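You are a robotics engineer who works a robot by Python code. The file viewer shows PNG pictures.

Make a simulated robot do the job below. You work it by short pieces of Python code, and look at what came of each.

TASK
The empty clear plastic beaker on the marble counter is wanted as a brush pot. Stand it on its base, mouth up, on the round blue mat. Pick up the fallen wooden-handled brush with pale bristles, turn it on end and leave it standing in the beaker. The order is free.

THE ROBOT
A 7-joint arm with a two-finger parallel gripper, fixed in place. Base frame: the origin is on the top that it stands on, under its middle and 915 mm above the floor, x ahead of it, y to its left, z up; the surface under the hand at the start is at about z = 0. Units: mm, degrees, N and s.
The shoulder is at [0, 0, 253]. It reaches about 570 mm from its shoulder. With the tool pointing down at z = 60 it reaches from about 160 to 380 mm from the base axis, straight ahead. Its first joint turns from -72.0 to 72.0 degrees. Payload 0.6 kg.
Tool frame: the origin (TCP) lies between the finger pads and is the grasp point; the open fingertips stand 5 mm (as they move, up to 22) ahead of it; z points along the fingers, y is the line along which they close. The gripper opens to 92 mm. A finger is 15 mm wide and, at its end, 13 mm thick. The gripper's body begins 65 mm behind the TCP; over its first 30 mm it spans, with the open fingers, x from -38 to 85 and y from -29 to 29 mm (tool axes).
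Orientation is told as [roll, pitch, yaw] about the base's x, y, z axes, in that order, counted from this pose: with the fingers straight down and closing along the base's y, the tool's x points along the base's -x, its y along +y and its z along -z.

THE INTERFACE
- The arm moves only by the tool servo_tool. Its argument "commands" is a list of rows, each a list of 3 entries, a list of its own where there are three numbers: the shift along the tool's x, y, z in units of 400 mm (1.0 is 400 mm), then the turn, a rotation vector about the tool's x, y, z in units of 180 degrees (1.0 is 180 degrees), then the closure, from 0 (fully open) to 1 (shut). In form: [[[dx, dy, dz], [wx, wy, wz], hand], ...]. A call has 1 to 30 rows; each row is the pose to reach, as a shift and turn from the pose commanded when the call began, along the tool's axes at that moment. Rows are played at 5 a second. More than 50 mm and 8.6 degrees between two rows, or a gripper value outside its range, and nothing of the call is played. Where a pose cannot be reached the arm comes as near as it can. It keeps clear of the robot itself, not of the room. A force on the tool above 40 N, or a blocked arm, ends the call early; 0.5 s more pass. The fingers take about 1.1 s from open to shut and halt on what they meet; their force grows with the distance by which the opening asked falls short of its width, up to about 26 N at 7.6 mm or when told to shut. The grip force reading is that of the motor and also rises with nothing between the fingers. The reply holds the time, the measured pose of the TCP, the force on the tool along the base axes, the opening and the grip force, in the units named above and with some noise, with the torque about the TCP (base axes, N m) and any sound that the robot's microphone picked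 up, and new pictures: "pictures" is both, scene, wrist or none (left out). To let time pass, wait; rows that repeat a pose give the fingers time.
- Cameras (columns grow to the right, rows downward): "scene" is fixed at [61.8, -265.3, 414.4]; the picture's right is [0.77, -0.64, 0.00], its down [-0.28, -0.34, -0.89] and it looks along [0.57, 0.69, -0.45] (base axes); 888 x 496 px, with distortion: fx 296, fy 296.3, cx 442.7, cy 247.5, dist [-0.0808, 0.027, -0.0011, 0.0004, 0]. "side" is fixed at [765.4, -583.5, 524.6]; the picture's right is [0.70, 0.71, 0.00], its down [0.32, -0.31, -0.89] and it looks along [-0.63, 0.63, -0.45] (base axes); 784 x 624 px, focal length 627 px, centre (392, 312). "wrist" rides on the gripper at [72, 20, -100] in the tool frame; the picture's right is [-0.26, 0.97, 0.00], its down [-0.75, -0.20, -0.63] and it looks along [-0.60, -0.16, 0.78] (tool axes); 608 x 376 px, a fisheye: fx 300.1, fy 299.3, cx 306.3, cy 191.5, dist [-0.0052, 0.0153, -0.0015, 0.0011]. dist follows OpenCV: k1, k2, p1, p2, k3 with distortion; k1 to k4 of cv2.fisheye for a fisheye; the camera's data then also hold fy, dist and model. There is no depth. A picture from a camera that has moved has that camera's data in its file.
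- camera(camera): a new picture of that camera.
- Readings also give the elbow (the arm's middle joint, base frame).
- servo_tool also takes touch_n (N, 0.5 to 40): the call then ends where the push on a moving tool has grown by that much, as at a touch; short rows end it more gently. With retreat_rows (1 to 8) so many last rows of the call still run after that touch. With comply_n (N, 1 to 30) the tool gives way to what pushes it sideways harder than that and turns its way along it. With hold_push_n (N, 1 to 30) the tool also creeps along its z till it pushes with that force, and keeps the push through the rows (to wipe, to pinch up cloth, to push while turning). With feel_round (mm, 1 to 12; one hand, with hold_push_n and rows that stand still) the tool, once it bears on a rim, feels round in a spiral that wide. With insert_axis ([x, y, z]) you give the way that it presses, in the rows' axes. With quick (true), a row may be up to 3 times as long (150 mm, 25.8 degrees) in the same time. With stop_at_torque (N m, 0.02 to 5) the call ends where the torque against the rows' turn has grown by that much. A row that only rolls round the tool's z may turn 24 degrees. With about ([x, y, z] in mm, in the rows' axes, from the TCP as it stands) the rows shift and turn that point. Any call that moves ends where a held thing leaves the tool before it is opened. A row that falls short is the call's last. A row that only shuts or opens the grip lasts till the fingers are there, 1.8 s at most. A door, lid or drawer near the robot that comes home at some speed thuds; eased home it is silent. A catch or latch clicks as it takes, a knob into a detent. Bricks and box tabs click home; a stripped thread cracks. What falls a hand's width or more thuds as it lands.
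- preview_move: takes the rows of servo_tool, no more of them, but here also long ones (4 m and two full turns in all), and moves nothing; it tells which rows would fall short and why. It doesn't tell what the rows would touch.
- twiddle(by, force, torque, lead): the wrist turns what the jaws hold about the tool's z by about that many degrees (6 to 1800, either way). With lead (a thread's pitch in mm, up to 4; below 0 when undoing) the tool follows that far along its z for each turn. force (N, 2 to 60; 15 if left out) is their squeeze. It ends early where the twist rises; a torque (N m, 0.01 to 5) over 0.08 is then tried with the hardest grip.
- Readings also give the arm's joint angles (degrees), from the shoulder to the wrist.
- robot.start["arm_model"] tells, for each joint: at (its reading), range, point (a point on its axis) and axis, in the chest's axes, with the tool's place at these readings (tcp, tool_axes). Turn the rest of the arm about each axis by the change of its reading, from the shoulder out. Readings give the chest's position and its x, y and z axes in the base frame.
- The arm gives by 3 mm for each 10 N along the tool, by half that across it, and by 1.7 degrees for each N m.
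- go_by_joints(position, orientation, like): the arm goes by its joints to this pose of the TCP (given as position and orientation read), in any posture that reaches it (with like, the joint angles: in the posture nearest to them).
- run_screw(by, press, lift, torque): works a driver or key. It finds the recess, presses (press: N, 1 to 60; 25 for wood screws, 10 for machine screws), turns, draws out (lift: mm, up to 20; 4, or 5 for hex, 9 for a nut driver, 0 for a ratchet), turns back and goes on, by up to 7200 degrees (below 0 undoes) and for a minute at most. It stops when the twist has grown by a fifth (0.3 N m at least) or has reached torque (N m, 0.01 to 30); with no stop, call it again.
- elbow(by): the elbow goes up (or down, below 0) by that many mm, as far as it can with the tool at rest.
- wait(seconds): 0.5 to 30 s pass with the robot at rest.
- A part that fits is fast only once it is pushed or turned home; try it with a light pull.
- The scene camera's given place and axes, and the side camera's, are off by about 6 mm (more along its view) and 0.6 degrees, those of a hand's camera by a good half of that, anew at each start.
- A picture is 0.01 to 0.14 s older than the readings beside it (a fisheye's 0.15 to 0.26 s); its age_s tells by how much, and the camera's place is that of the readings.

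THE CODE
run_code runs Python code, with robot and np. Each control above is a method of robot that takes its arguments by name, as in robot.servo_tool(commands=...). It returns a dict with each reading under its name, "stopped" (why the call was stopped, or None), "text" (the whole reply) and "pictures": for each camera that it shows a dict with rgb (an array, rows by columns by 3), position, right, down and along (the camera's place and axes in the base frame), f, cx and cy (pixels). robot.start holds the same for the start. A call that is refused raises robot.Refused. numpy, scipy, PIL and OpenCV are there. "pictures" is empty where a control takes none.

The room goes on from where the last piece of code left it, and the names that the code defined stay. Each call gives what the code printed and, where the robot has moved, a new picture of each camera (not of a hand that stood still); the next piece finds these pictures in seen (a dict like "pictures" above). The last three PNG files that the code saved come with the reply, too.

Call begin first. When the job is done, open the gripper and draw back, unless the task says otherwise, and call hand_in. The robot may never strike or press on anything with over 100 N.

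Request:
begin()

```text
The code runs in /workdir/runs/start0.
time_s: 0.0
position: [183.4, -88.7, 320.7]
orientation: [0.0, 0.0, 0.1]
ft_force: [0.1, -0.5, 0.2]
ft_torque: [-0.02, 0.01, 0.03]
opening: 91.8
grip_force: 0.0
joint angles: [23.9, -0.1, -1.7, 78.0, -0.1, 102.1, -25.6]
elbow: [18.7, -12.6, 444.9]
chest position: [-0.4, 0.3, 251.9]
chest axes: [[1.0, 0.0004, 0.0], [-0.0004, 1.0, 0.0], [0.0, 0.0, 1.0]]
at 0 s; pictures: scene, wrist, side
```

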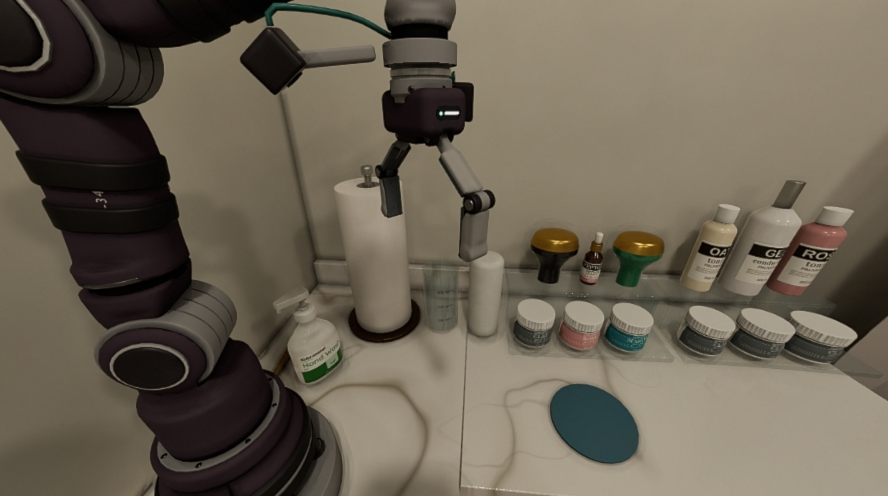

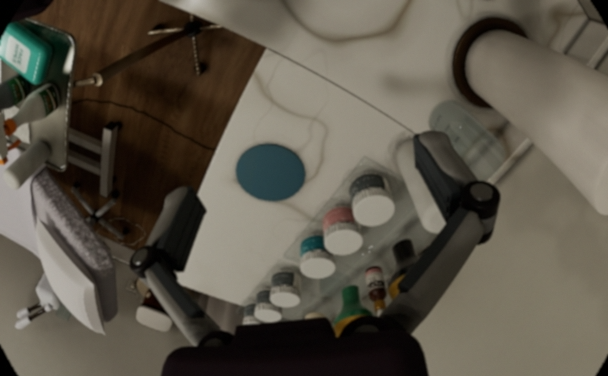

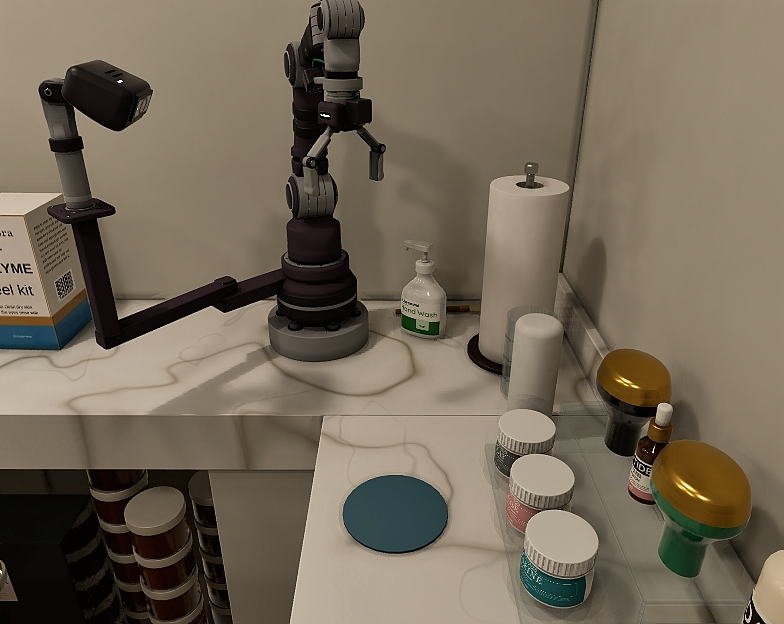

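```python
import cv2, json
from PIL import Image
print({k:v for k,v in robot.start.items() if k not in('pictures','text')})
for k,p in robot.start['pictures'].items():
    print(k,{a:b for a,b in p.items() if a!='rgb'})
def crop(img,x0,y0,x1,y1,s,name):
    c=img[y0:y1,x0:x1]
    c=cv2.resize(c,None,fx=s,fy=s,interpolation=cv2.INTER_CUBIC)
    Image.fromarray(c).save(name)
P=robot.start['pictures']
crop(P['side']['rgb'],370,220,620,440,4,'a.png')
crop(P['scene']['rgb'],240,220,540,420,4,'b.png')
```

```text
{'stopped': None, 'time_s': 0.0, 'position': [183.4, -88.7, 320.7], 'orientation': [0.0, 0.0, 0.1], 'ft_force': [0.1, -0.5, 0.2], 'ft_torque': [-0.02, 0.01, 0.03], 'opening': 91.8, 'grip_force': 0.0, 'joint angles': [23.9, -0.1, -1.7, 78.0, -0.1, 102.1, -25.6], 'elbow': [18.7, -12.6, 444.9], 'chest position': [-0.4, 0.3, 251.9], 'chest axes': [[1.0, 0.0004, 0.0], [-0.0004, 1.0, 0.0], [0.0, 0.0, 1.0]], 'arm_model': {'at': [23.93, -0.13, -1.72, 78.03, -0.07, 102.05, -25.6], 'range': [[-69.0, 69.0], [-84.0, 118.0], [-147.0, 147.0], [2.0, 147.0], [-84.0, 84.0], [-115.0, 115.0], [-172.0, 172.0]], 'point': [[0.0, 0.0, -103.0], [0.0, 0.0, 0.0], [-0.1, 0.1, 57.0], [20.0, -9.6, 190.1], [141.7, -68.0, 242.1], [183.2, -87.9, 252.0], [183.2, -87.9, 194.0]], 'axis': [[0.0, 0.0, -1.0], [0.4056, 0.9141, 0.0], [-0.0021, 0.0009, 1.0], [0.4328, 0.9015, 0.0001], [0.189, -0.0907, -0.9778], [0.4317, 0.902, -0.0002], [0.0007, -0.0005, -1.0]], 'slides': [False, False, False, False, False, False, False], 'tcp': [183.3, -88.0, 68.0], 'tool_axes': [[-1.0, -0.0004, -0.0007], [-0.0004, 1.0, -0.0005], [0.0007, -0.0005, -1.0]]}}
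scene {'position': array([  61.8, -265.3,  414.4]), 'right': array([ 0.7714, -0.6363,  0.    ]), 'down': array([-0.2846, -0.345 , -0.8944]), 'along': array([ 0.5691,  0.69  , -0.4472]), 'f': 296.0, 'cx': 442.7, 'cy': 247.5, 'fy': 296.3, 'dist': array([-0.0808,  0.027 , -0.0011,  0.0004,  0.    ]), 'model': 'radial', 'age_s': 0.025}
wrist {'position': array([108.9, -69.8, 421.2]), 'right': array([ 2.611e-01,  9.653e-01, -4.000e-04]), 'down': array([ 0.7534, -0.2034,  0.6253]), 'along': array([ 0.6035, -0.1636, -0.7804]), 'f': 300.1, 'cx': 306.3, 'cy': 191.5, 'fy': 299.3, 'dist': array([-0.0052,  0.0153, -0.0015,  0.0011]), 'model': 'fisheye', 'age_s': 0.206}
side {'position': array([ 765.4, -583.5,  524.6]), 'right': array([0.7049, 0.7093, 0.    ]), 'down': array([ 0.3169, -0.3149, -0.8947]), 'along': array([-0.6346,  0.6306, -0.4467]), 'f': 626.9, 'cx': 392.0, 'cy': 312.0, 'age_s': 0.047}
at 0 s; pictures: a.png, b.png
```

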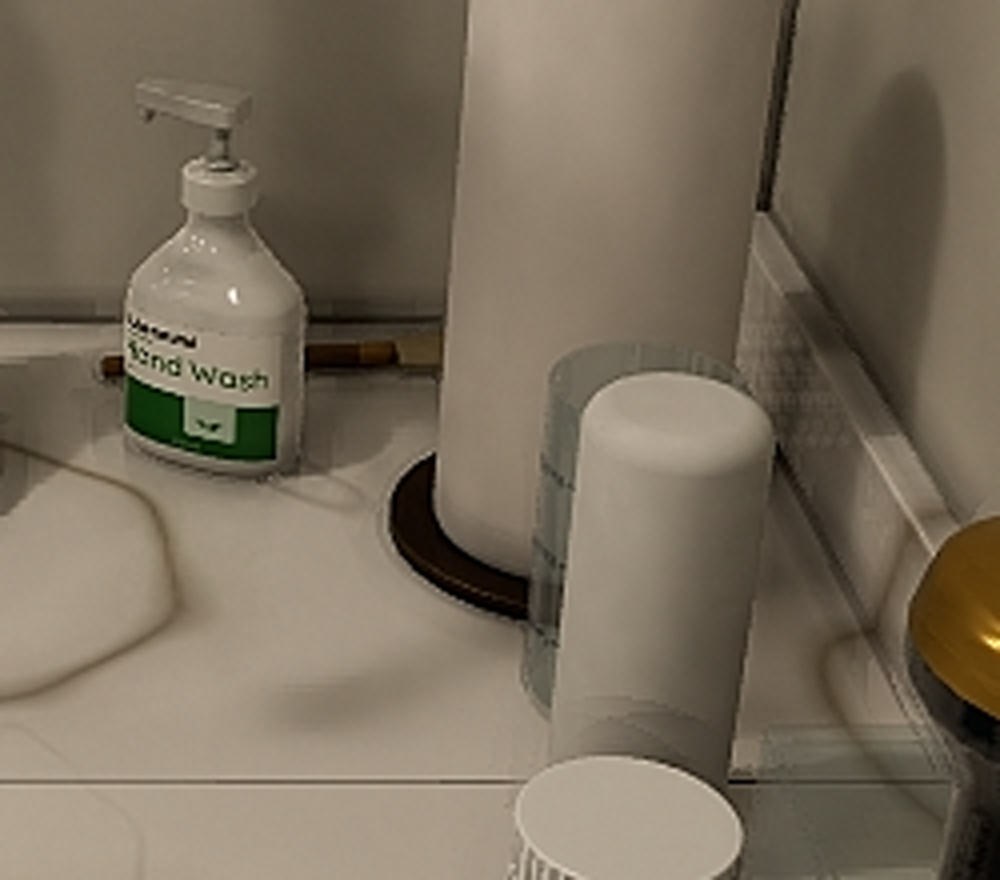

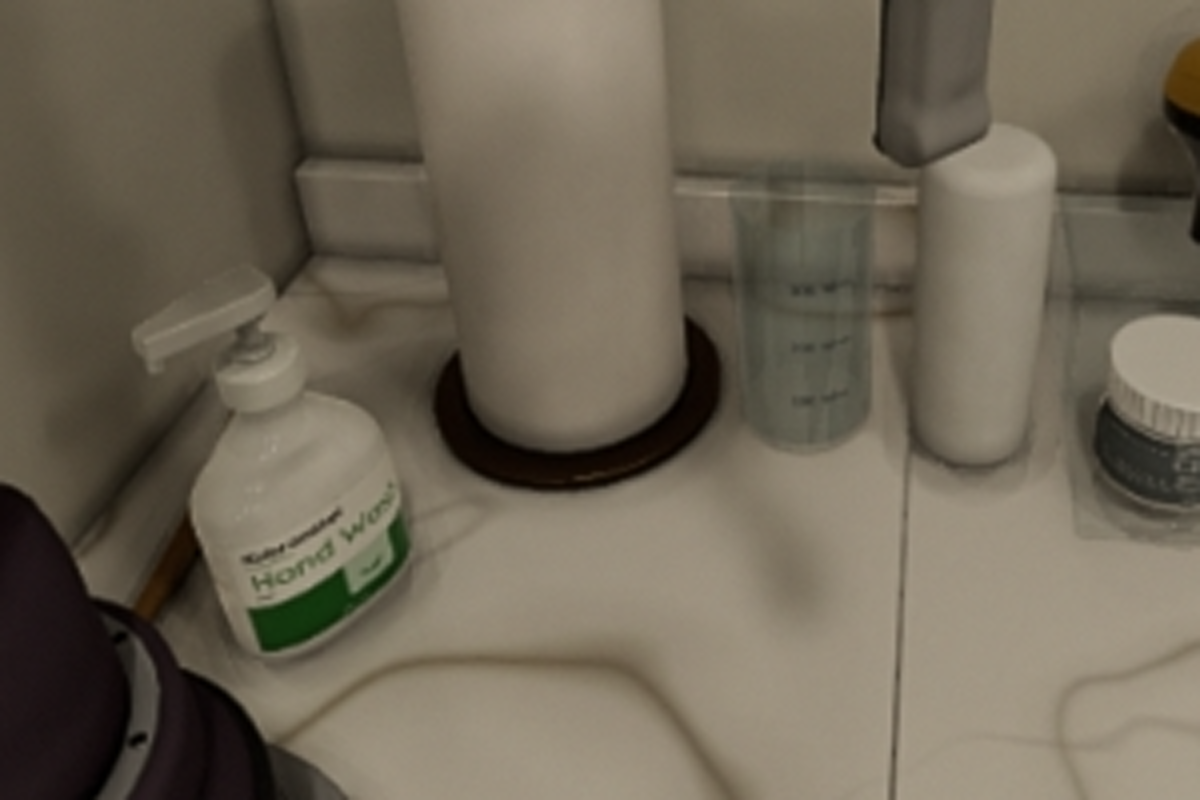

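```python
from scipy.spatial.transform import Rotation as Rot
def ray(p,u,v):
    fx=p['f']; fy=p.get('fy',fx)
    K=np.array([[fx,0,p['cx']],[0,fy,p['cy']],[0,0,1.]])
    pt=np.array([[[u,v]]],float)
    m=p.get('model')
    if m=='fisheye':
        x,y=cv2.fisheye.undistortPoints(pt,K,np.array(p['dist'],float))[0,0]
    elif m=='radial':
        x,y=cv2.undistortPointsIter(pt,K,np.array(p['dist'],float),None,None,(3,100,1e-9))[0,0]
    else:
        x,y=(u-p['cx'])/fx,(v-p['cy'])/fy
    d=x*np.array(p['right'])+y*np.array(p['down'])+np.array(p['along'])
    return np.array(p['position'],float),d/np.linalg.norm(d)
def onz(p,u,v,z=0):
    o,d=ray(p,u,v); return o+d*(z-o[2])/d[2]
def proj(p,X):
    X=np.atleast_2d(np.array(X,float))-np.array(p['position'])
    c=np.stack([X@p['right'],X@p['down'],X@p['along']],1)
    fx=p['f']; fy=p.get('fy',fx); m=p.get('model')
    if m=='fisheye':
        r=np.hypot(c[:,0],c[:,1]); th=np.arctan2(r,c[:,2]); k=p['dist']
        td=th*(1+k[0]*th**2+k[1]*th**4+k[2]*th**6+k[3]*th**8)
        x=c[:,0]/np.maximum(r,1e-9)*td; y=c[:,1]/np.maximum(r,1e-9)*td
    else:
        x=c[:,0]/c[:,2]; y=c[:,1]/c[:,2]
        if m=='radial':
            k1,k2,p1,p2,k3=p['dist']; r2=x*x+y*y; f=1+k1*r2+k2*r2**2+k3*r2**3
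            x,y=x*f+2*p1*x*y+p2*(r2+2*x*x),y*f+p1*(r2+2*y*y)+2*p2*x*y
    return np.stack([fx*x+p['cx'],fy*y+p['cy']],1)
def tri(*obs):
    A=np.zeros((3,3));b=np.zeros(3);rs=[]
    for p,u,v in obs:
        o,d=ray(p,u,v);M=np.eye(3)-np.outer(d,d);A+=M;b+=M@o;rs.append((o,M))
    X=np.linalg.solve(A,b)
    return X,[round(float(np.linalg.norm(M@(X-o))),1) for o,M in rs]
np.set_printoptions(precision=1,suppress=True)
S,C,W=P['side'],P['scene'],P['wrist']
print('mat',onz(S,395.5,513),onz(C,594,422),onz(W,270.5,172), tri((S,395.5,513),(C,594,422),(W,270.5,172)))
print('mat edges',onz(S,343,513),onz(S,448,513),onz(S,395,475),onz(S,395,552))
print('brush side',onz(S,396,312,6),onz(S,446,309,6),onz(S,468,308,6),onz(S,480,308,6))
print('brush scene',onz(C,275,374,6),onz(C,287,352,6))
print('beaker base',onz(C,442,324),onz(C,441,332),onz(C,427,324),onz(C,457,324))
print('cyl base',onz(C,483,328), 'top',tri((C,487,258),(S,539,322)))
print('roll top',tri((C,367,168),(S,531,165)), 'base', onz(C,384,320))
print('pump',tri((C,303,306),(S,425,261)),tri((C,277,306),(S,405,244)))
print('soap base',onz(S,402,331),onz(S,444,336),onz(C,305,384),onz(C,341,364))
print('wall',onz(S,100,299),onz(S,380,300),onz(S,470,300),onz(C,317,284),onz(C,260,358))
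print('backsplash',onz(C,317,284),onz(C,412,289),onz(C,468,292),onz(C,510,294))
print('counter edge',onz(S,0,415),onz(S,323,416),onz(S,290,623),onz(S,500,415))
print('jars',tri((S,526,425),(C,535,310)),tri((S,541,471),(C,584,313)),tri((S,561,533),(C,631,315)))
```

```text
mat [ 387.  -201.9    0. ] [ 396.2 -208.     0. ] [ 377.  -206.3    0. ] (array([ 386.4, -206.5,    1.6]), [3.8, 7.0, 8.8])
mat edges [ 344.8 -244.4    0. ] [ 429.3 -159.4    0. ] [ 341.6 -157.1    0. ] [ 426.5 -242.2    0. ]
brush side [ 33.9 153.9   6. ] [ 90.9 229.1   6. ] [117.2 261.6   6. ] [133.1 277.5   6. ]
brush scene [ 56.2 175.5   6. ] [ 86.4 215.3   6. ]
beaker base [362.6 101.7   0. ] [345.9  84.6   0. ] [338.6 121.5   0. ] [386.6  81.9   0. ]
cyl base [419.2  38.9   0. ] top (array([405.8,  31. , 168.7]), [1.6, 1.6])
roll top (array([273.7, 183.6, 315.6]), [1.8, 1.8]) base [275.5 188.8   0. ]
pump (array([121.9, 134.3, 140.6]), [2.7, 2.7]) (array([ 88. , 121.5, 164.6]), [2.5, 2.5])
soap base [ 85.9 116.6   0. ] [150.2 155.4   0. ] [ 91.3 129.2   0. ] [156.  132.5   0. ]
wall [-422.5 -207.6    0. ] [-33.5 177.4   0. ] [ 90.1 301.7   0. ] [210.3 417.3   0. ] [ 42.6 237.7  -0. ]
backsplash [210.3 417.3   0. ] [386.5 246.7   0. ] [483.6 150.2   0. ] [555.1  79.7   0. ]
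counter edge [-138.8 -463.9    0. ] [ 184.  -142.5    0. ] [ 416.6 -372.     0. ] [358.  36.   0.]
jars (array([453. , -50.2,  80.4]), [2.1, 2.1]) (array([ 511.6, -111.3,   82.6]), [0.1, 0.1]) (array([ 571.8, -169.5,   81.4]), [0.4, 0.4])
at 0 s; pictures: none, as the robot has not moved
```

```python
R0=np.diag([-1.,1,-1])
def Rof(rpy): return Rot.from_euler('xyz',rpy,degrees=True).as_matrix()@R0
def rpyof(R): return Rot.from_matrix(R@R0).as_euler('xyz',degrees=True)
AM=robot.start['arm_model']; CH=np.array([-0.4,0.3,251.9])
def fk(q,full=False):
    R=np.eye(3);t=np.zeros(3);pts=[];axs=[];Ts=[]
    for i in range(7):
        a=np.array(AM['axis'][i]);a=a/np.linalg.norm(a);p=np.array(AM['point'][i])
        pts.append(R@p+t+CH);axs.append(R@a)
        Ri=Rot.from_rotvec(a*np.radians(q[i]-AM['at'][i])).as_matrix()
        t=R@(p-Ri@p)+t;R=R@Ri;Ts.append((R.copy(),t.copy()))
    P_=R@np.array(AM['tcp'])+t+CH; Rt=R@np.array(AM['tool_axes']).T
    return (P_,Rt,np.array(pts),np.array(axs)) if full else (P_,Rt)
st={'p':np.array(robot.start['position']),'R':Rof(robot.start['orientation']),'h':0.0,'last':robot.start}
def show(r):
    print('t',r['time_s'],'pos',r['position'],'ori',r['orientation'],'F',r['ft_force'],'T',r['ft_torque'],'open',r['opening'],'grip',r['grip_force'],'q',r['joint angles'],'elbow',r['elbow'],'STOP' if r['stopped'] else '',r['stopped'] or '')
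    ex=[l for l in r['text'].split('\n') if l.split(':')[0] not in ('time_s','position','orientation','ft_force','ft_torque','opening','grip_force','joint angles','elbow','chest position','chest axes')]
    if ex: print('   ',' | '.join(ex))
def sync(r):
    st['p']=np.array(r['position']);st['R']=Rof(r['orientation']);st['last']=r
def rows_for(poses,h=None):
    h=st['h'] if h is None else h
    out=[]
    for p,R in poses:
        d=st['R'].T@(np.array(p)-st['p'])/400
        w=Rot.from_matrix(st['R'].T@R).as_rotvec()/np.pi
        out.append([d.tolist(),w.tolist(),float(h)])
    return out
def interp(p0,Ra,p1,Rb,step=20,ang=4,ease=True):
    p1=np.array(p1,float)
    w=Rot.from_matrix(Ra.T@Rb).as_rotvec()
    n=max(1,int(np.ceil(max(np.linalg.norm(p1-p0)/step,np.degrees(np.linalg.norm(w))/ang))))
    if ease and n>=2:
        n=int(np.ceil(n*1.3))+1
        s=np.arange(1,n+1)/n; s=0.5*s+0.5*(0.5-0.5*np.cos(np.pi*s))
    else: s=np.arange(1,n+1)/n
    return [(p0+(p1-p0)*k,Ra@Rot.from_rotvec(w*k).as_matrix()) for k in s]
def play(poses,h=None,verbose=True,**kw):
    if h is not None: st['h']=h
    for i in range(0,len(poses),30):
        ch=poses[i:i+30]
        r=robot.servo_tool(commands=rows_for(ch),**kw)
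        st['last']=r
        err=np.linalg.norm(np.array(r['position'])-ch[-1][0])
        if r['stopped'] or err>6:
            sync(r); show(r); print('!! ended off aim by',round(err,1)); r['bad']=True; return r
        st['p'],st['R']=np.array(ch[-1][0],float),ch[-1][1]
    if verbose: show(r)
    r['bad']=False
    return r
def move(p,R=None,step=20,ang=4,**kw):
    R=st['R'] if R is None else (Rof(R) if np.ndim(R)==1 else R)
    return play(interp(st['p'],st['R'],p,R,step,ang),**kw)
def prev(p,R=None,n=8):
    R=st['R'] if R is None else (Rof(R) if np.ndim(R)==1 else R)
    w=Rot.from_matrix(st['R'].T@R).as_rotvec()
    poses=[(st['p']+(np.array(p)-st['p'])*k,st['R']@Rot.from_rotvec(w*k).as_matrix()) for k in np.arange(1,n+1)/n]
    print(robot.preview_move(commands=rows_for(poses))['text'])
def grip(h,n=1):
    return play([(st['p'],st['R'])]*n,h=h)
def cam(n): 
    return robot.camera(camera=n)['pictures'][n]
print(fk(robot.start['joint angles']))
prev([250,20,290],[0,0,25])
r=move([250,20,290],[0,0,25])
print(fk(r['joint angles'])[0])
```

```text
(array([182.9, -87.5, 319.9]), array([[-1., -0., -0.],
       [-0.,  1., -0.],
       [ 0., -0., -1.]]))
every row is in reach
t 2.7 pos [250.4, 20.7, 291.0] ori [-0.2, 0.1, 24.8] F [0.1, -0.2, 0.7] T [-0.01, -0.04, 0.01] open 91.8 grip 0.0 q [0.2, 13.2, 3.9, 71.0, -10.7, 96.0, -10.4] elbow [66.8, 1.3, 431.8]  
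    joints allow a turn about the tool's z of: [260.0, -220.0]
[249.8  20.6 289.6]
at 3 s; pictures: scene, wrist, side
```

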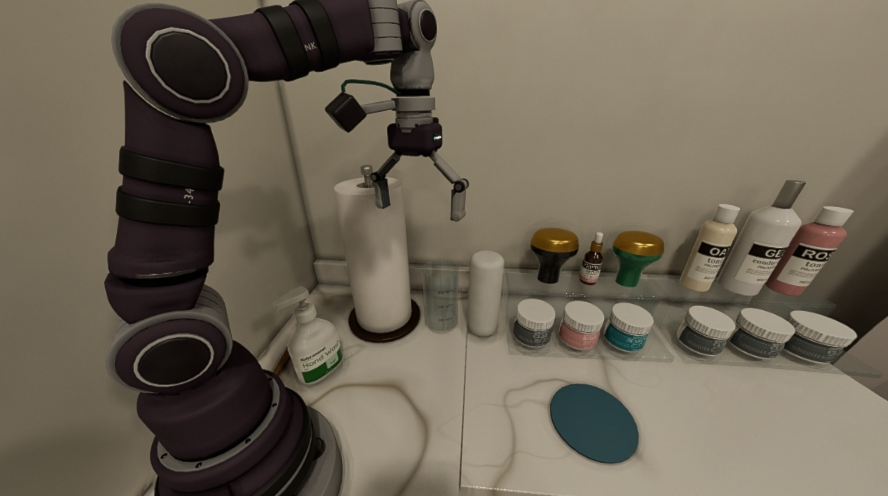

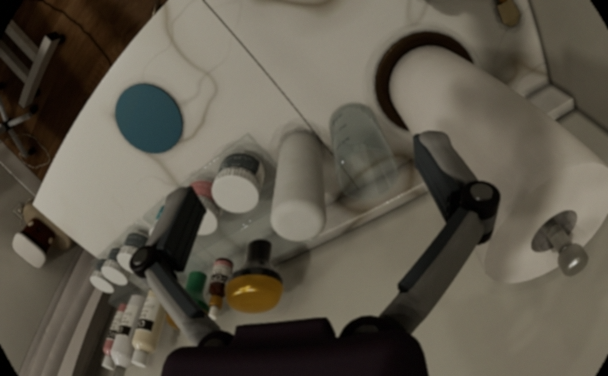

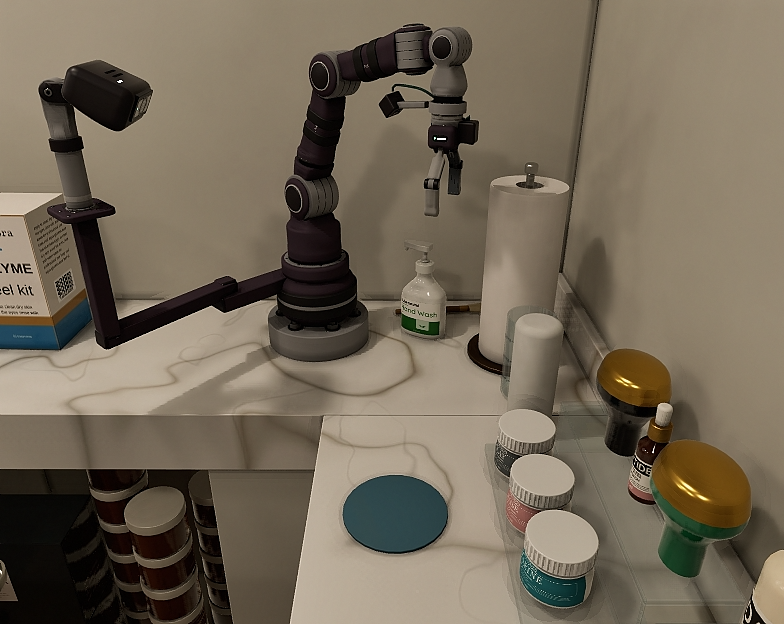

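```python
W1=seen['wrist']; S1=seen['side']; C1=seen['scene']
crop(W1['rgb'],250,60,450,260,5,'a.png')
crop(S1['rgb'],360,10,520,230,4,'b.png')
prev([230,30,170],[0,-25,25])
r=move([230,30,170],[0,-25,25])
W2=cam('wrist')
crop(W2['rgb'],200,40,500,300,4,'c.png')
```

```text
every row is in reach
t 5.5 pos [230.1, 31.4, 171.1] ori [-0.1, -25.0, 24.8] F [-0.5, 0.4, 0.2] T [0.02, 0.01, -0.02] open 91.8 grip 0.2 q [3.1, -6.5, -1.3, 137.5, -13.1, 26.1, -21.0] elbow [-0.6, 0.8, 446.7]  
    joints allow a turn about the tool's z of: [190.0, -150.0]
at 6 s; pictures: scene, wrist, side, a.png, b.png, c.png
```

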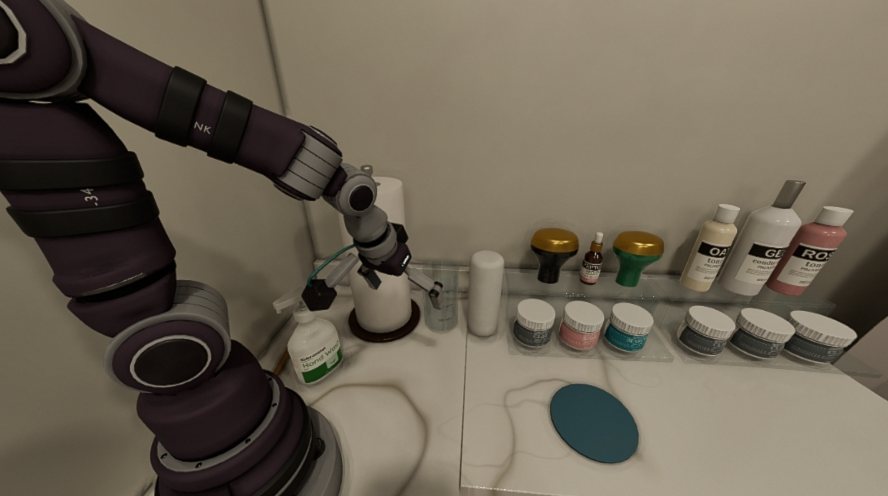

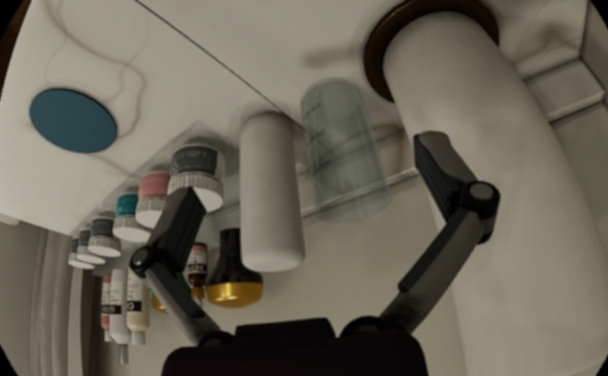

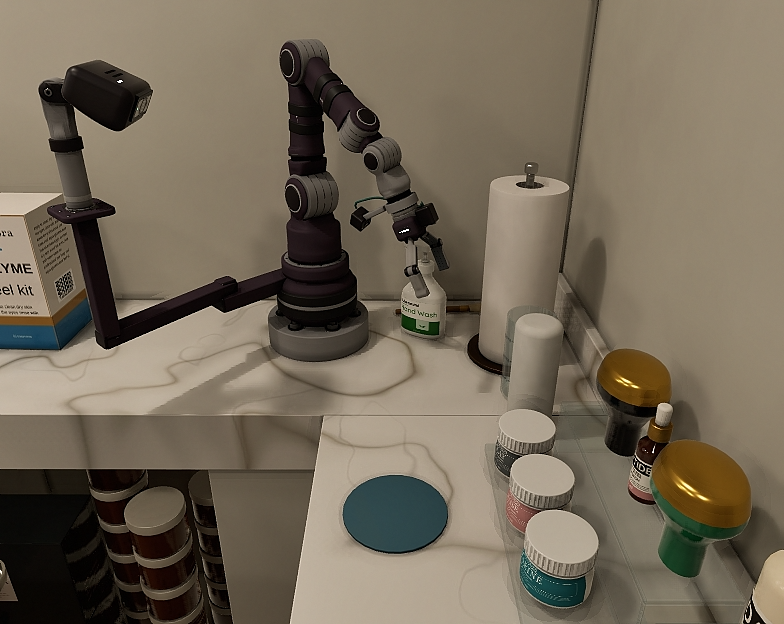

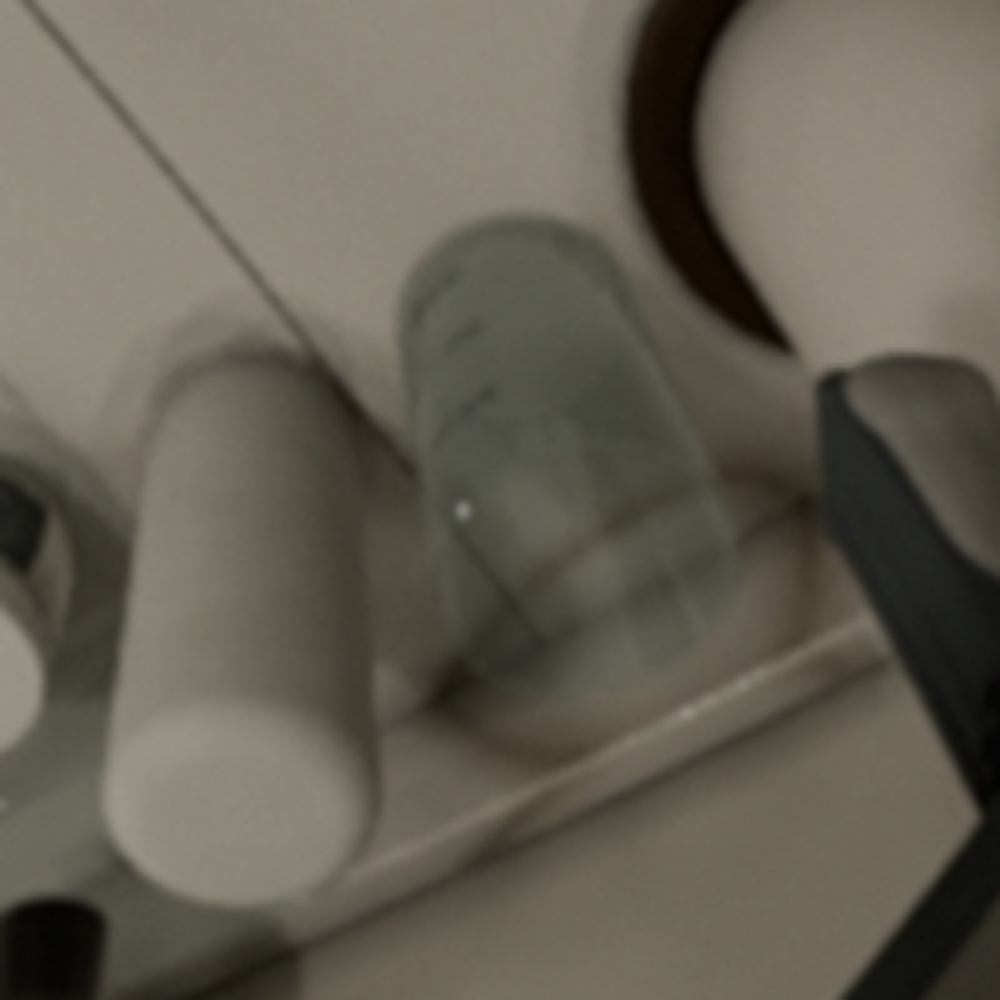

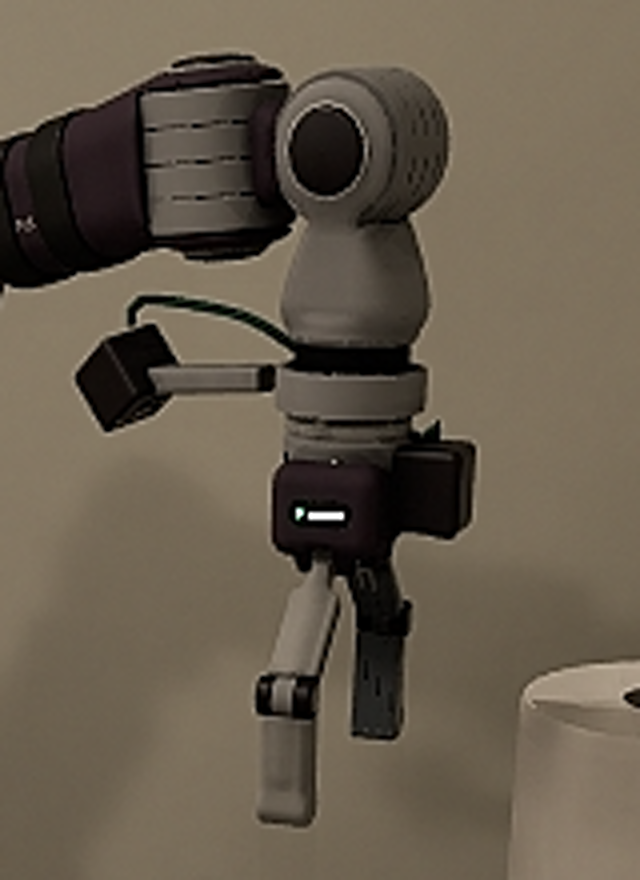

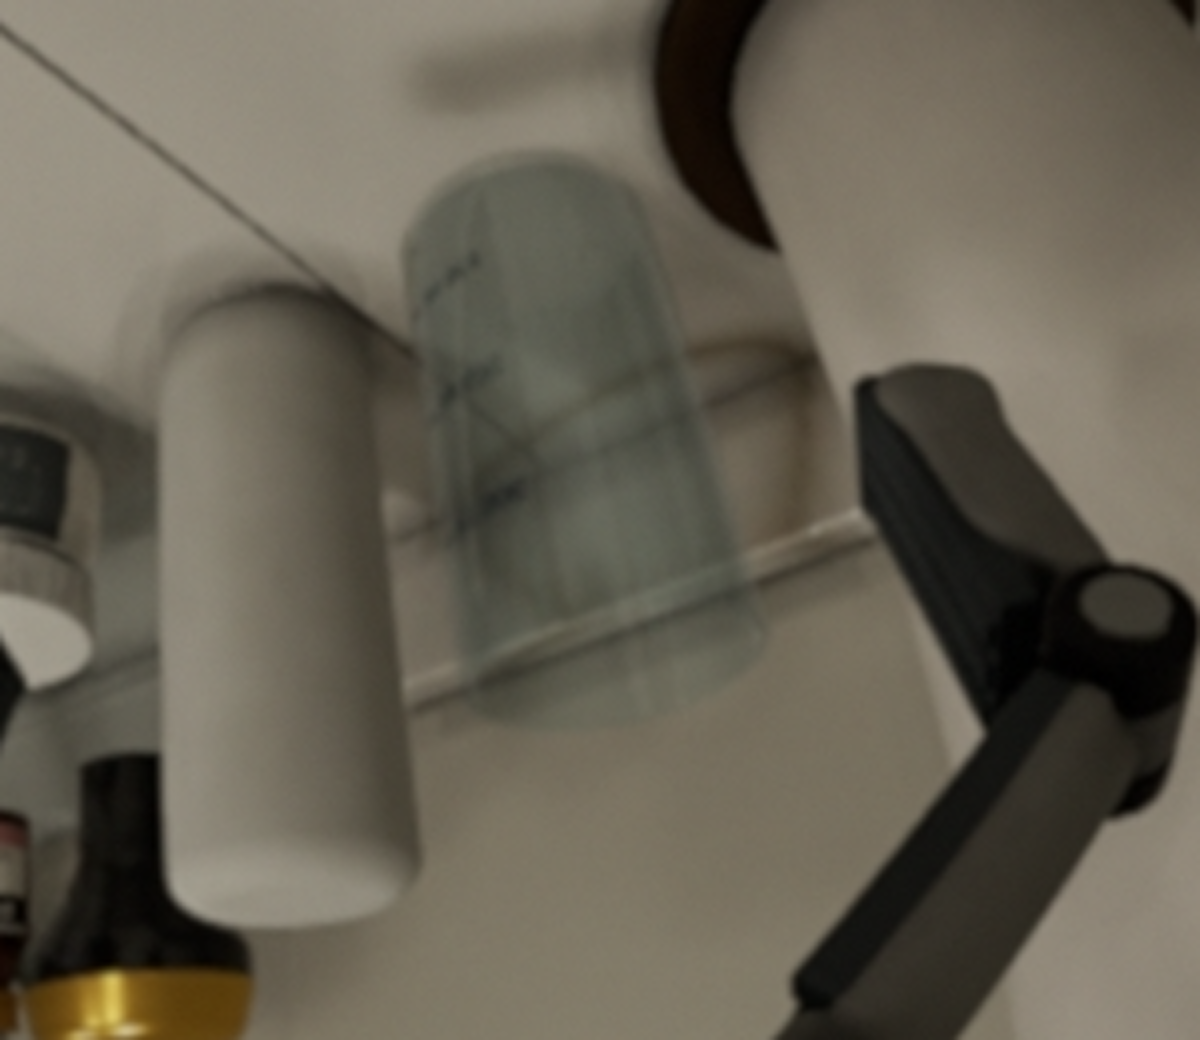

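```python
from scipy.optimize import least_squares
def cp(pts,x0,y0,s): return [((u+0.5)/s-0.5+x0,(v+0.5)/s-0.5+y0) for u,v in pts]
def sil_res(p,u,v,cx,cy,r0,k=0):
    o,d=ray(p,u,v)
    dh=d[:2]/np.linalg.norm(d[:2]); c=np.array([cx,cy])-o[:2]
    t=c@dh/np.linalg.norm(d[:2]); z=o[2]+d[2]*t
    return abs(dh[0]*c[1]-dh[1]*c[0])-(r0+k*z)
def circ_res(p,u,v,cx,cy,r,z):
    a=np.linspace(0,2*np.pi,720); X=np.stack([cx+r*np.cos(a),cy+r*np.sin(a),np.full_like(a,z)],1)
    o,d=ray(p,u,v); Y=X-o; return np.min(np.linalg.norm(Y-np.outer(Y@d,d),axis=1))
bk=[(W1,q) for q in cp([(400,320),(415,450),(445,600),(640,320),(690,420),(735,540)],250,60,5)]+[(W2,q) for q in cp([(405,260),(428,430),(465,680),(645,220),(700,390),(765,620)],200,40,4)]
bkC=[(C,q) for q in cp([(733,200),(743,400),(876,200),(872,400)],240,220,4)]+[(S,q) for q in cp([(547,400),(522,680)],370,220,4)]
wc=[(W1,q) for q in cp([(145,450),(105,780),(370,480),(380,780)],250,60,5)]+[(W2,q) for q in cp([(160,380),(165,870),(372,350),(420,860)],200,40,4)]
wcC=[(C,q) for q in cp([(918,200),(915,400),(1055,180),(1030,420)],240,220,4)]+[(S,q) for q in cp([(580,430),(552,740),(775,440),(732,740)],370,220,4)]
for nm,obs,x0 in [('beaker w',bk,[362,102,30,0]),('beaker all',bk+bkC,[362,102,30,0]),('cyl w',wc,[410,35,30,0]),('cyl all',wc+wcC,[410,35,30,0])]:
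    s=least_squares(lambda x:[sil_res(p,*q,*x) for p,q in obs],x0); print(nm,s.x[:3],round(s.x[3],3),s.fun)
print('base front',onz(W1,*cp([(520,213)],250,60,5)[0]),onz(W2,*cp([(540,150)],200,40,4)[0]))
crop(W2['rgb'],0,0,608,376,2,'a.png')
crop(W1['rgb'],0,0,608,376,2,'b.png')
crop(W['rgb'],0,0,608,376,2,'c.png')
```

```text
beaker w [348.6 102.7  33.8] -0.002 [-0.5  0.5 -1.5 -0.8  0.5 -0.7  0.5  0.8  0.3 -0.5  0.4  1. ]
beaker all [356.2 104.5  34.9] 0.001 [-2.3 -1.5 -3.8  1.3  2.5  1.  -0.9 -0.8 -1.5  0.9  1.6  2.  -6.5 -7.7
  2.7  3.8  4.7  4.6]
cyl w [347.6  28.5  26.6] -0.014 [-0.2 -0.4  0.3 -0.6 -0.6  1.2  0.2  0.1]
cyl all [405.6  33.9  31. ] -0.006 [ 0.5 -0.7  4.4  2.2  0.   1.   2.6  1.2 -2.1 -6.1  0.8  0.7  0.8 -0.8
 -1.7 -2.9]
base front [315.4  95.7   0. ] [312.7  96.5   0. ]
at 6 s; pictures: a.png, b.png, c.png
```

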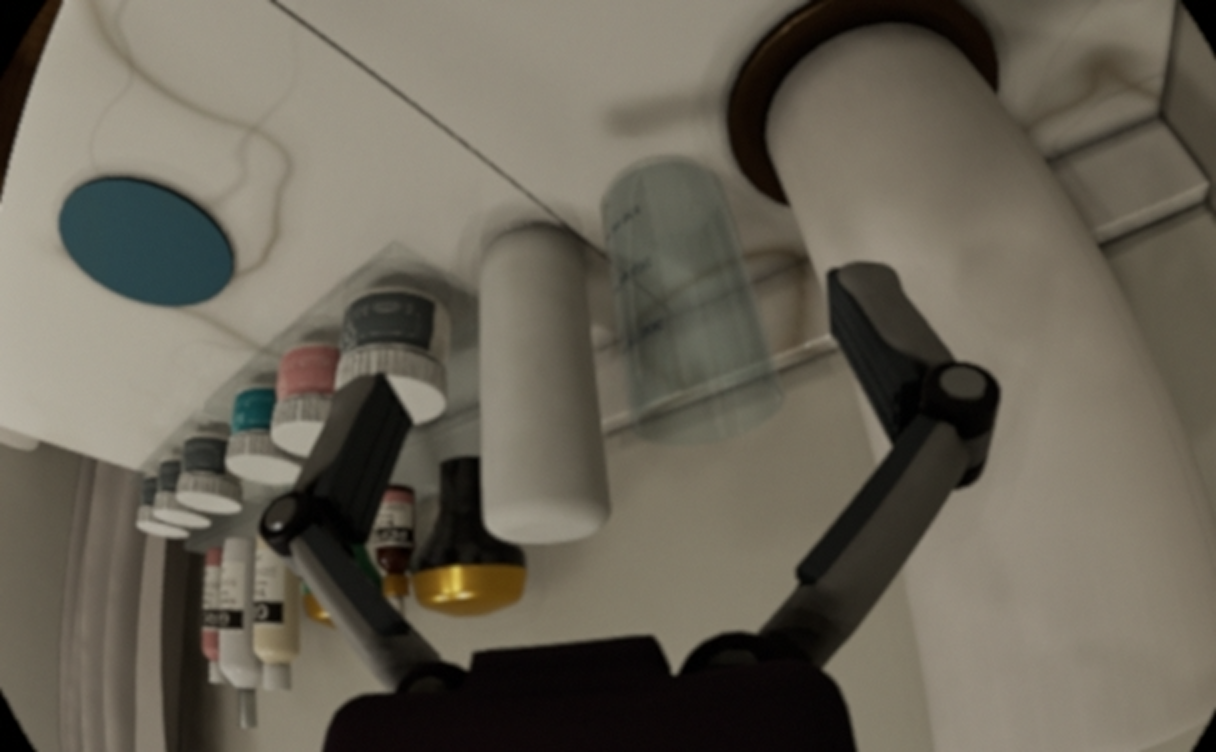

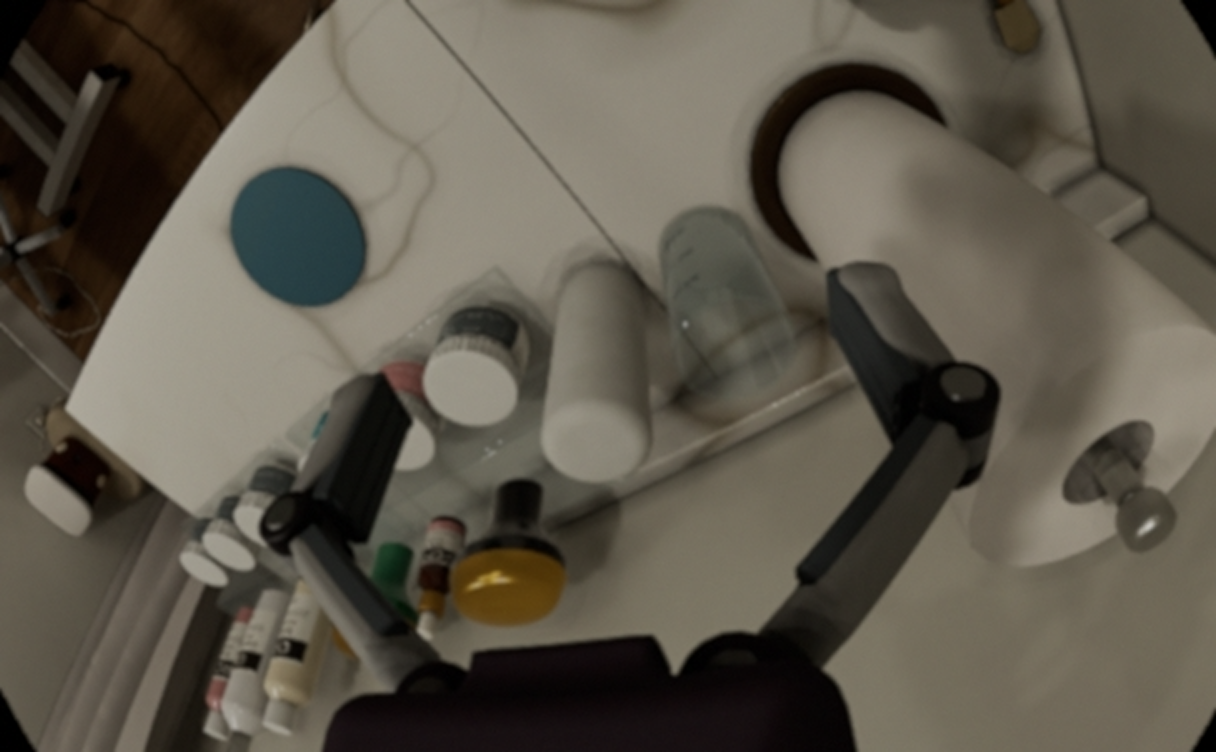

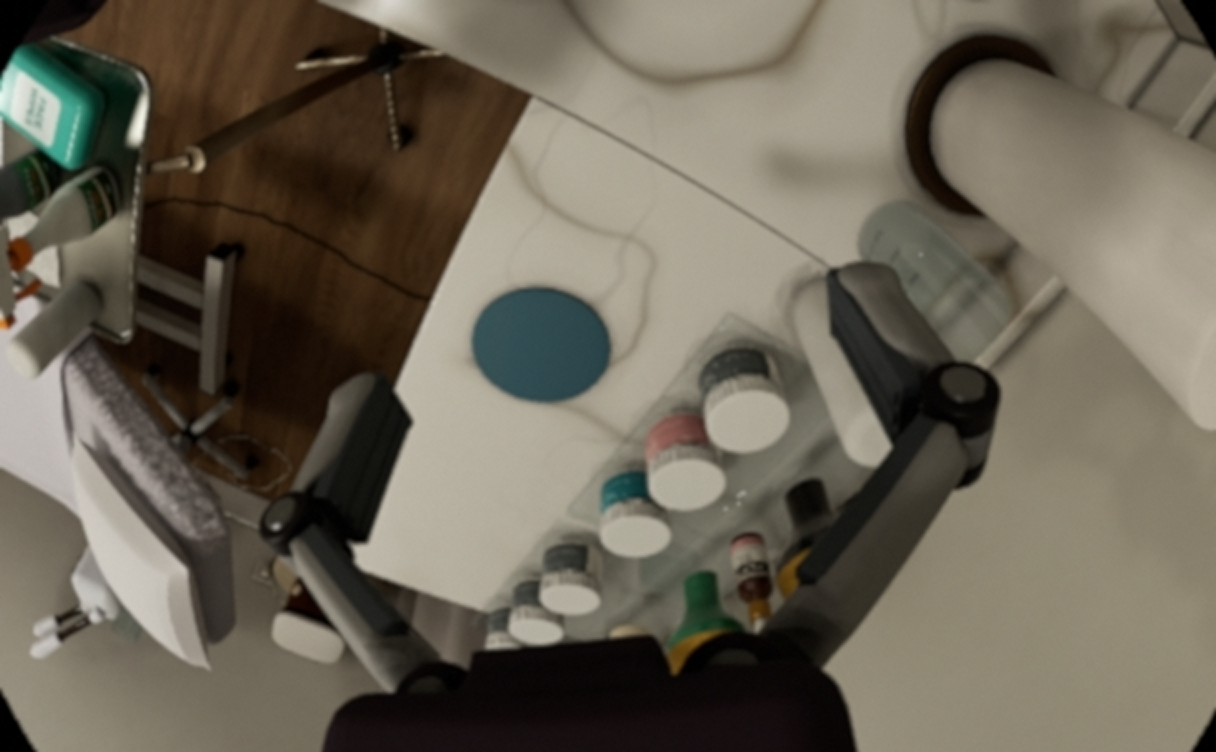

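```python
views=[]
def snap(tag=''):
    robot.wait(seconds=0.5)
    r=robot.camera(camera='wrist'); p=r['pictures']['wrist']
    p['tag']=tag; p['cmd']=(st['p'].copy(),st['R'].copy())
    views.append(p); return p
r=robot.camera(camera='wrist'); print(r.keys()); print(r['text'])
snap('w2')
for i,(p,o) in enumerate([([270,-50,230],[0,0,0]),([280,-90,220],[0,0,-60]),([290,-110,200],[0,0,-120]),([290,-100,200],[0,0,-30]),([300,-100,220],[0,0,50]),([320,-90,230],[0,0,100])]):
    r=move(p,o,step=25,ang=6)
    if r['bad']: break
    snap(str(i))
ims=[v['rgb'] for v in views[1:]]
Image.fromarray(np.vstack([np.hstack(ims[0:2]),np.hstack(ims[2:4]),np.hstack(ims[4:6])])).save('a.png')
```

```text
dict_keys(['stopped', 'text', 'taken', 'pictures'])
taken
t 8.3 pos [268.6, -48.5, 229.8] ori [0.1, 0.1, -0.2] F [0.2, -0.1, 0.9] T [0.03, -0.02, 0.01] open 91.8 grip 0.1 q [8.8, 18.9, -3.7, 81.3, -7.6, 79.9, -4.7] elbow [83.8, -13.8, 424.9]  
    joints allow a turn about the tool's z of: [250.0, -230.0]
t 11.9 pos [278.6, -89.6, 220.1] ori [0.1, 0.1, -60.0] F [0.6, 0.0, -0.4] T [-0.02, -0.01, 0.01] open 91.8 grip 0.2 q [19.4, 26.0, 5.5, 73.6, 13.2, 80.1, 32.6] elbow [97.3, -32.6, 416.8]  
    joints allow a turn about the tool's z of: [200.0, -290.0]
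t 16.0 pos [291.1, -108.2, 199.3] ori [-0.2, -0.1, -120.0] F [-0.4, -0.5, 0.4] T [0.0, 0.01, -0.03] open 91.8 grip 0.1 q [22.4, 35.3, 12.3, 64.8, 37.6, 78.3, 70.7] elbow [121.9, -43.8, 394.3]  
    joints allow a turn about the tool's z of: [150.0, -350.0]
t 21.3 pos [289.9, -97.6, 200.5] ori [-0.1, -0.2, -30.2] F [0.1, -0.6, -1.5] T [0.0, 0.0, -0.01] open 91.8 grip 0.0 q [18.8, 30.4, 0.2, 72.7, 0.4, 76.8, 11.1] elbow [106.9, -37.5, 404.8]  
    joints allow a turn about the tool's z of: [230.0, -250.0]
t 26.1 pos [300.8, -99.7, 220.7] ori [0.1, -0.1, 49.8] F [0.1, 1.0, 0.2] T [0.02, -0.02, 0.06] open 91.8 grip 0.1 q [21.7, 36.9, -3.0, 55.9, -33.8, 86.7, -40.2] elbow [122.8, -48.1, 389.7]  
    joints allow a turn about the tool's z of: [310.0, -170.0]
t 29.6 pos [319.1, -89.2, 230.7] ori [0.2, 0.0, 100.0] F [0.0, -0.6, -0.1] T [0.02, 0.02, 0.01] open 91.8 grip 0.1 q [23.8, 50.0, 10.5, 30.9, -40.3, 102.7, -77.2] elbow [147.7, -59.7, 358.6]  
    joints allow a turn about the tool's z of: [330.0, -100.0]
at 30 s; pictures: scene, wrist, side, a.png
```

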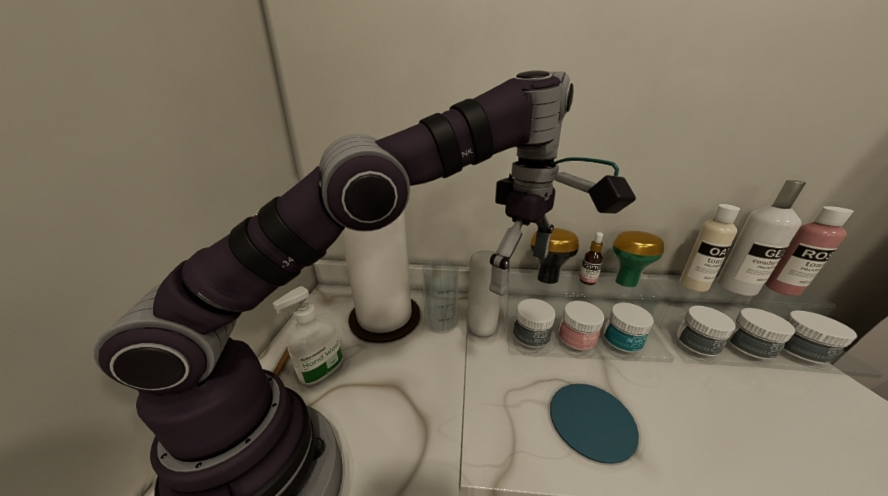

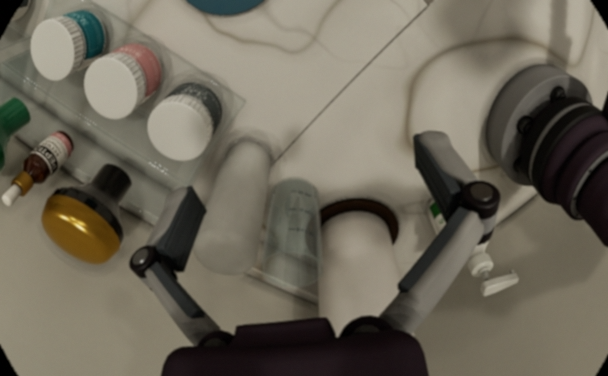

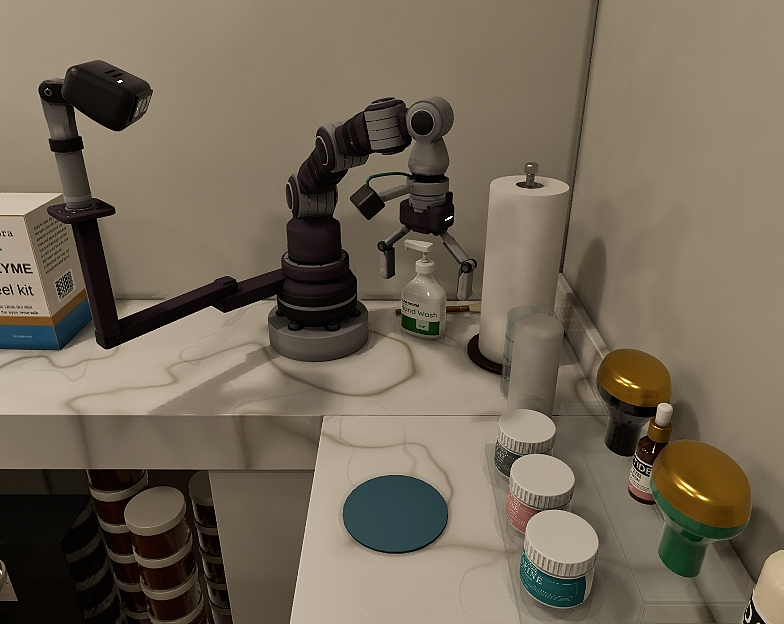

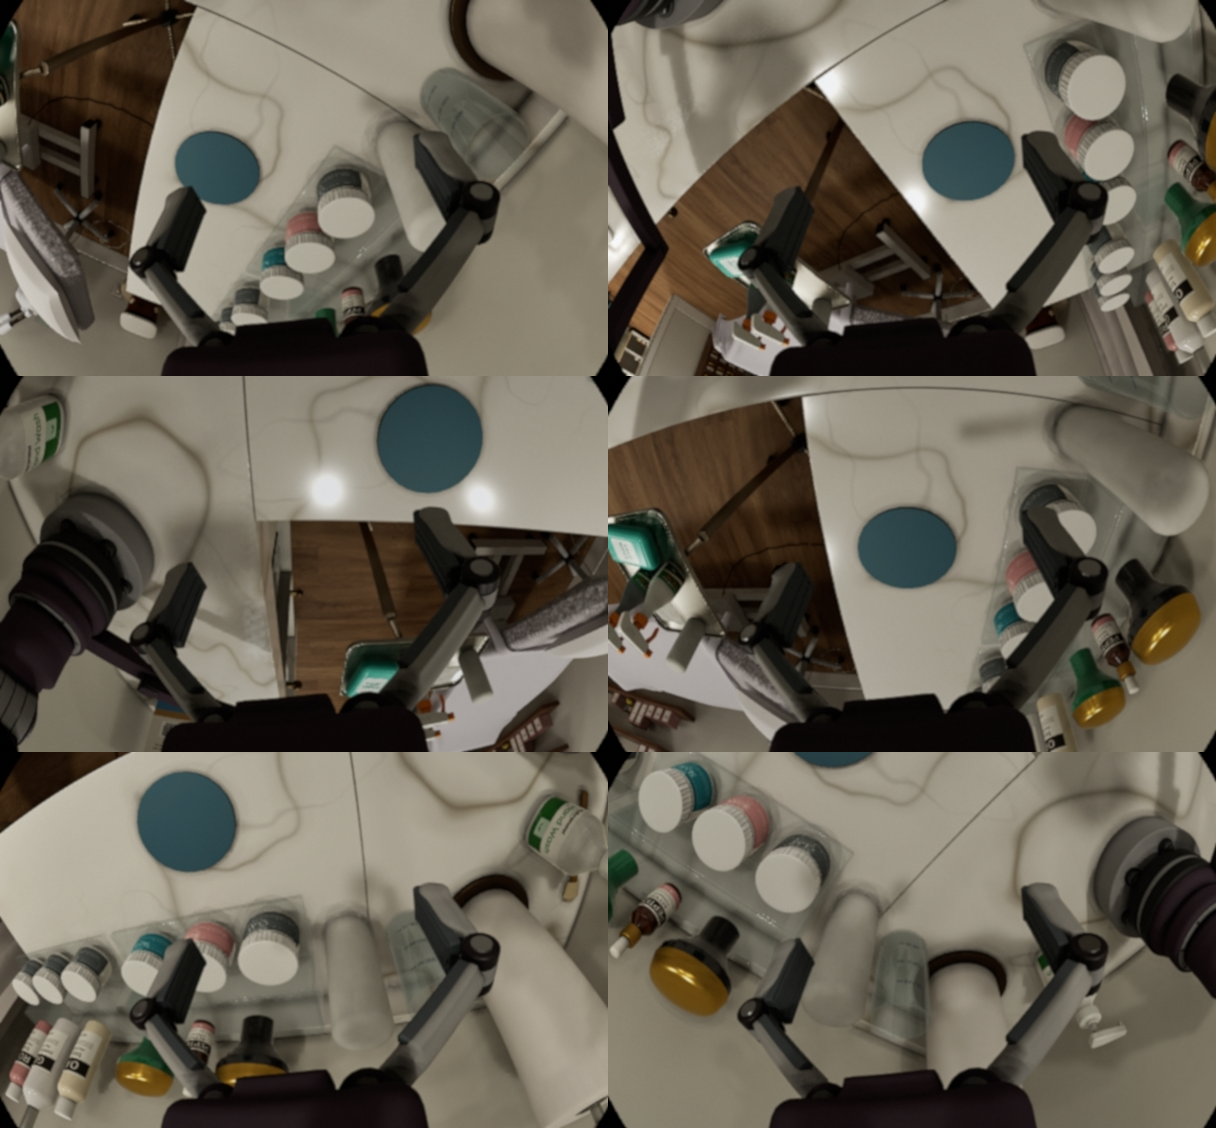

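```python
S2=seen['side'];C2=seen['scene']
a=np.hstack([S['rgb'][290:430,480:590],S2['rgb'][290:430,480:590]]);crop(a,0,0,220,140,6,'a.png')
a=np.hstack([C['rgb'][235:350,410:520],C2['rgb'][235:350,410:520]]);crop(a,0,0,220,115,6,'b.png')
crop(views[-1]['rgb'],160,100,420,330,4,'c.png')
```

```text
at 30 s; pictures: a.png, b.png, c.png
```

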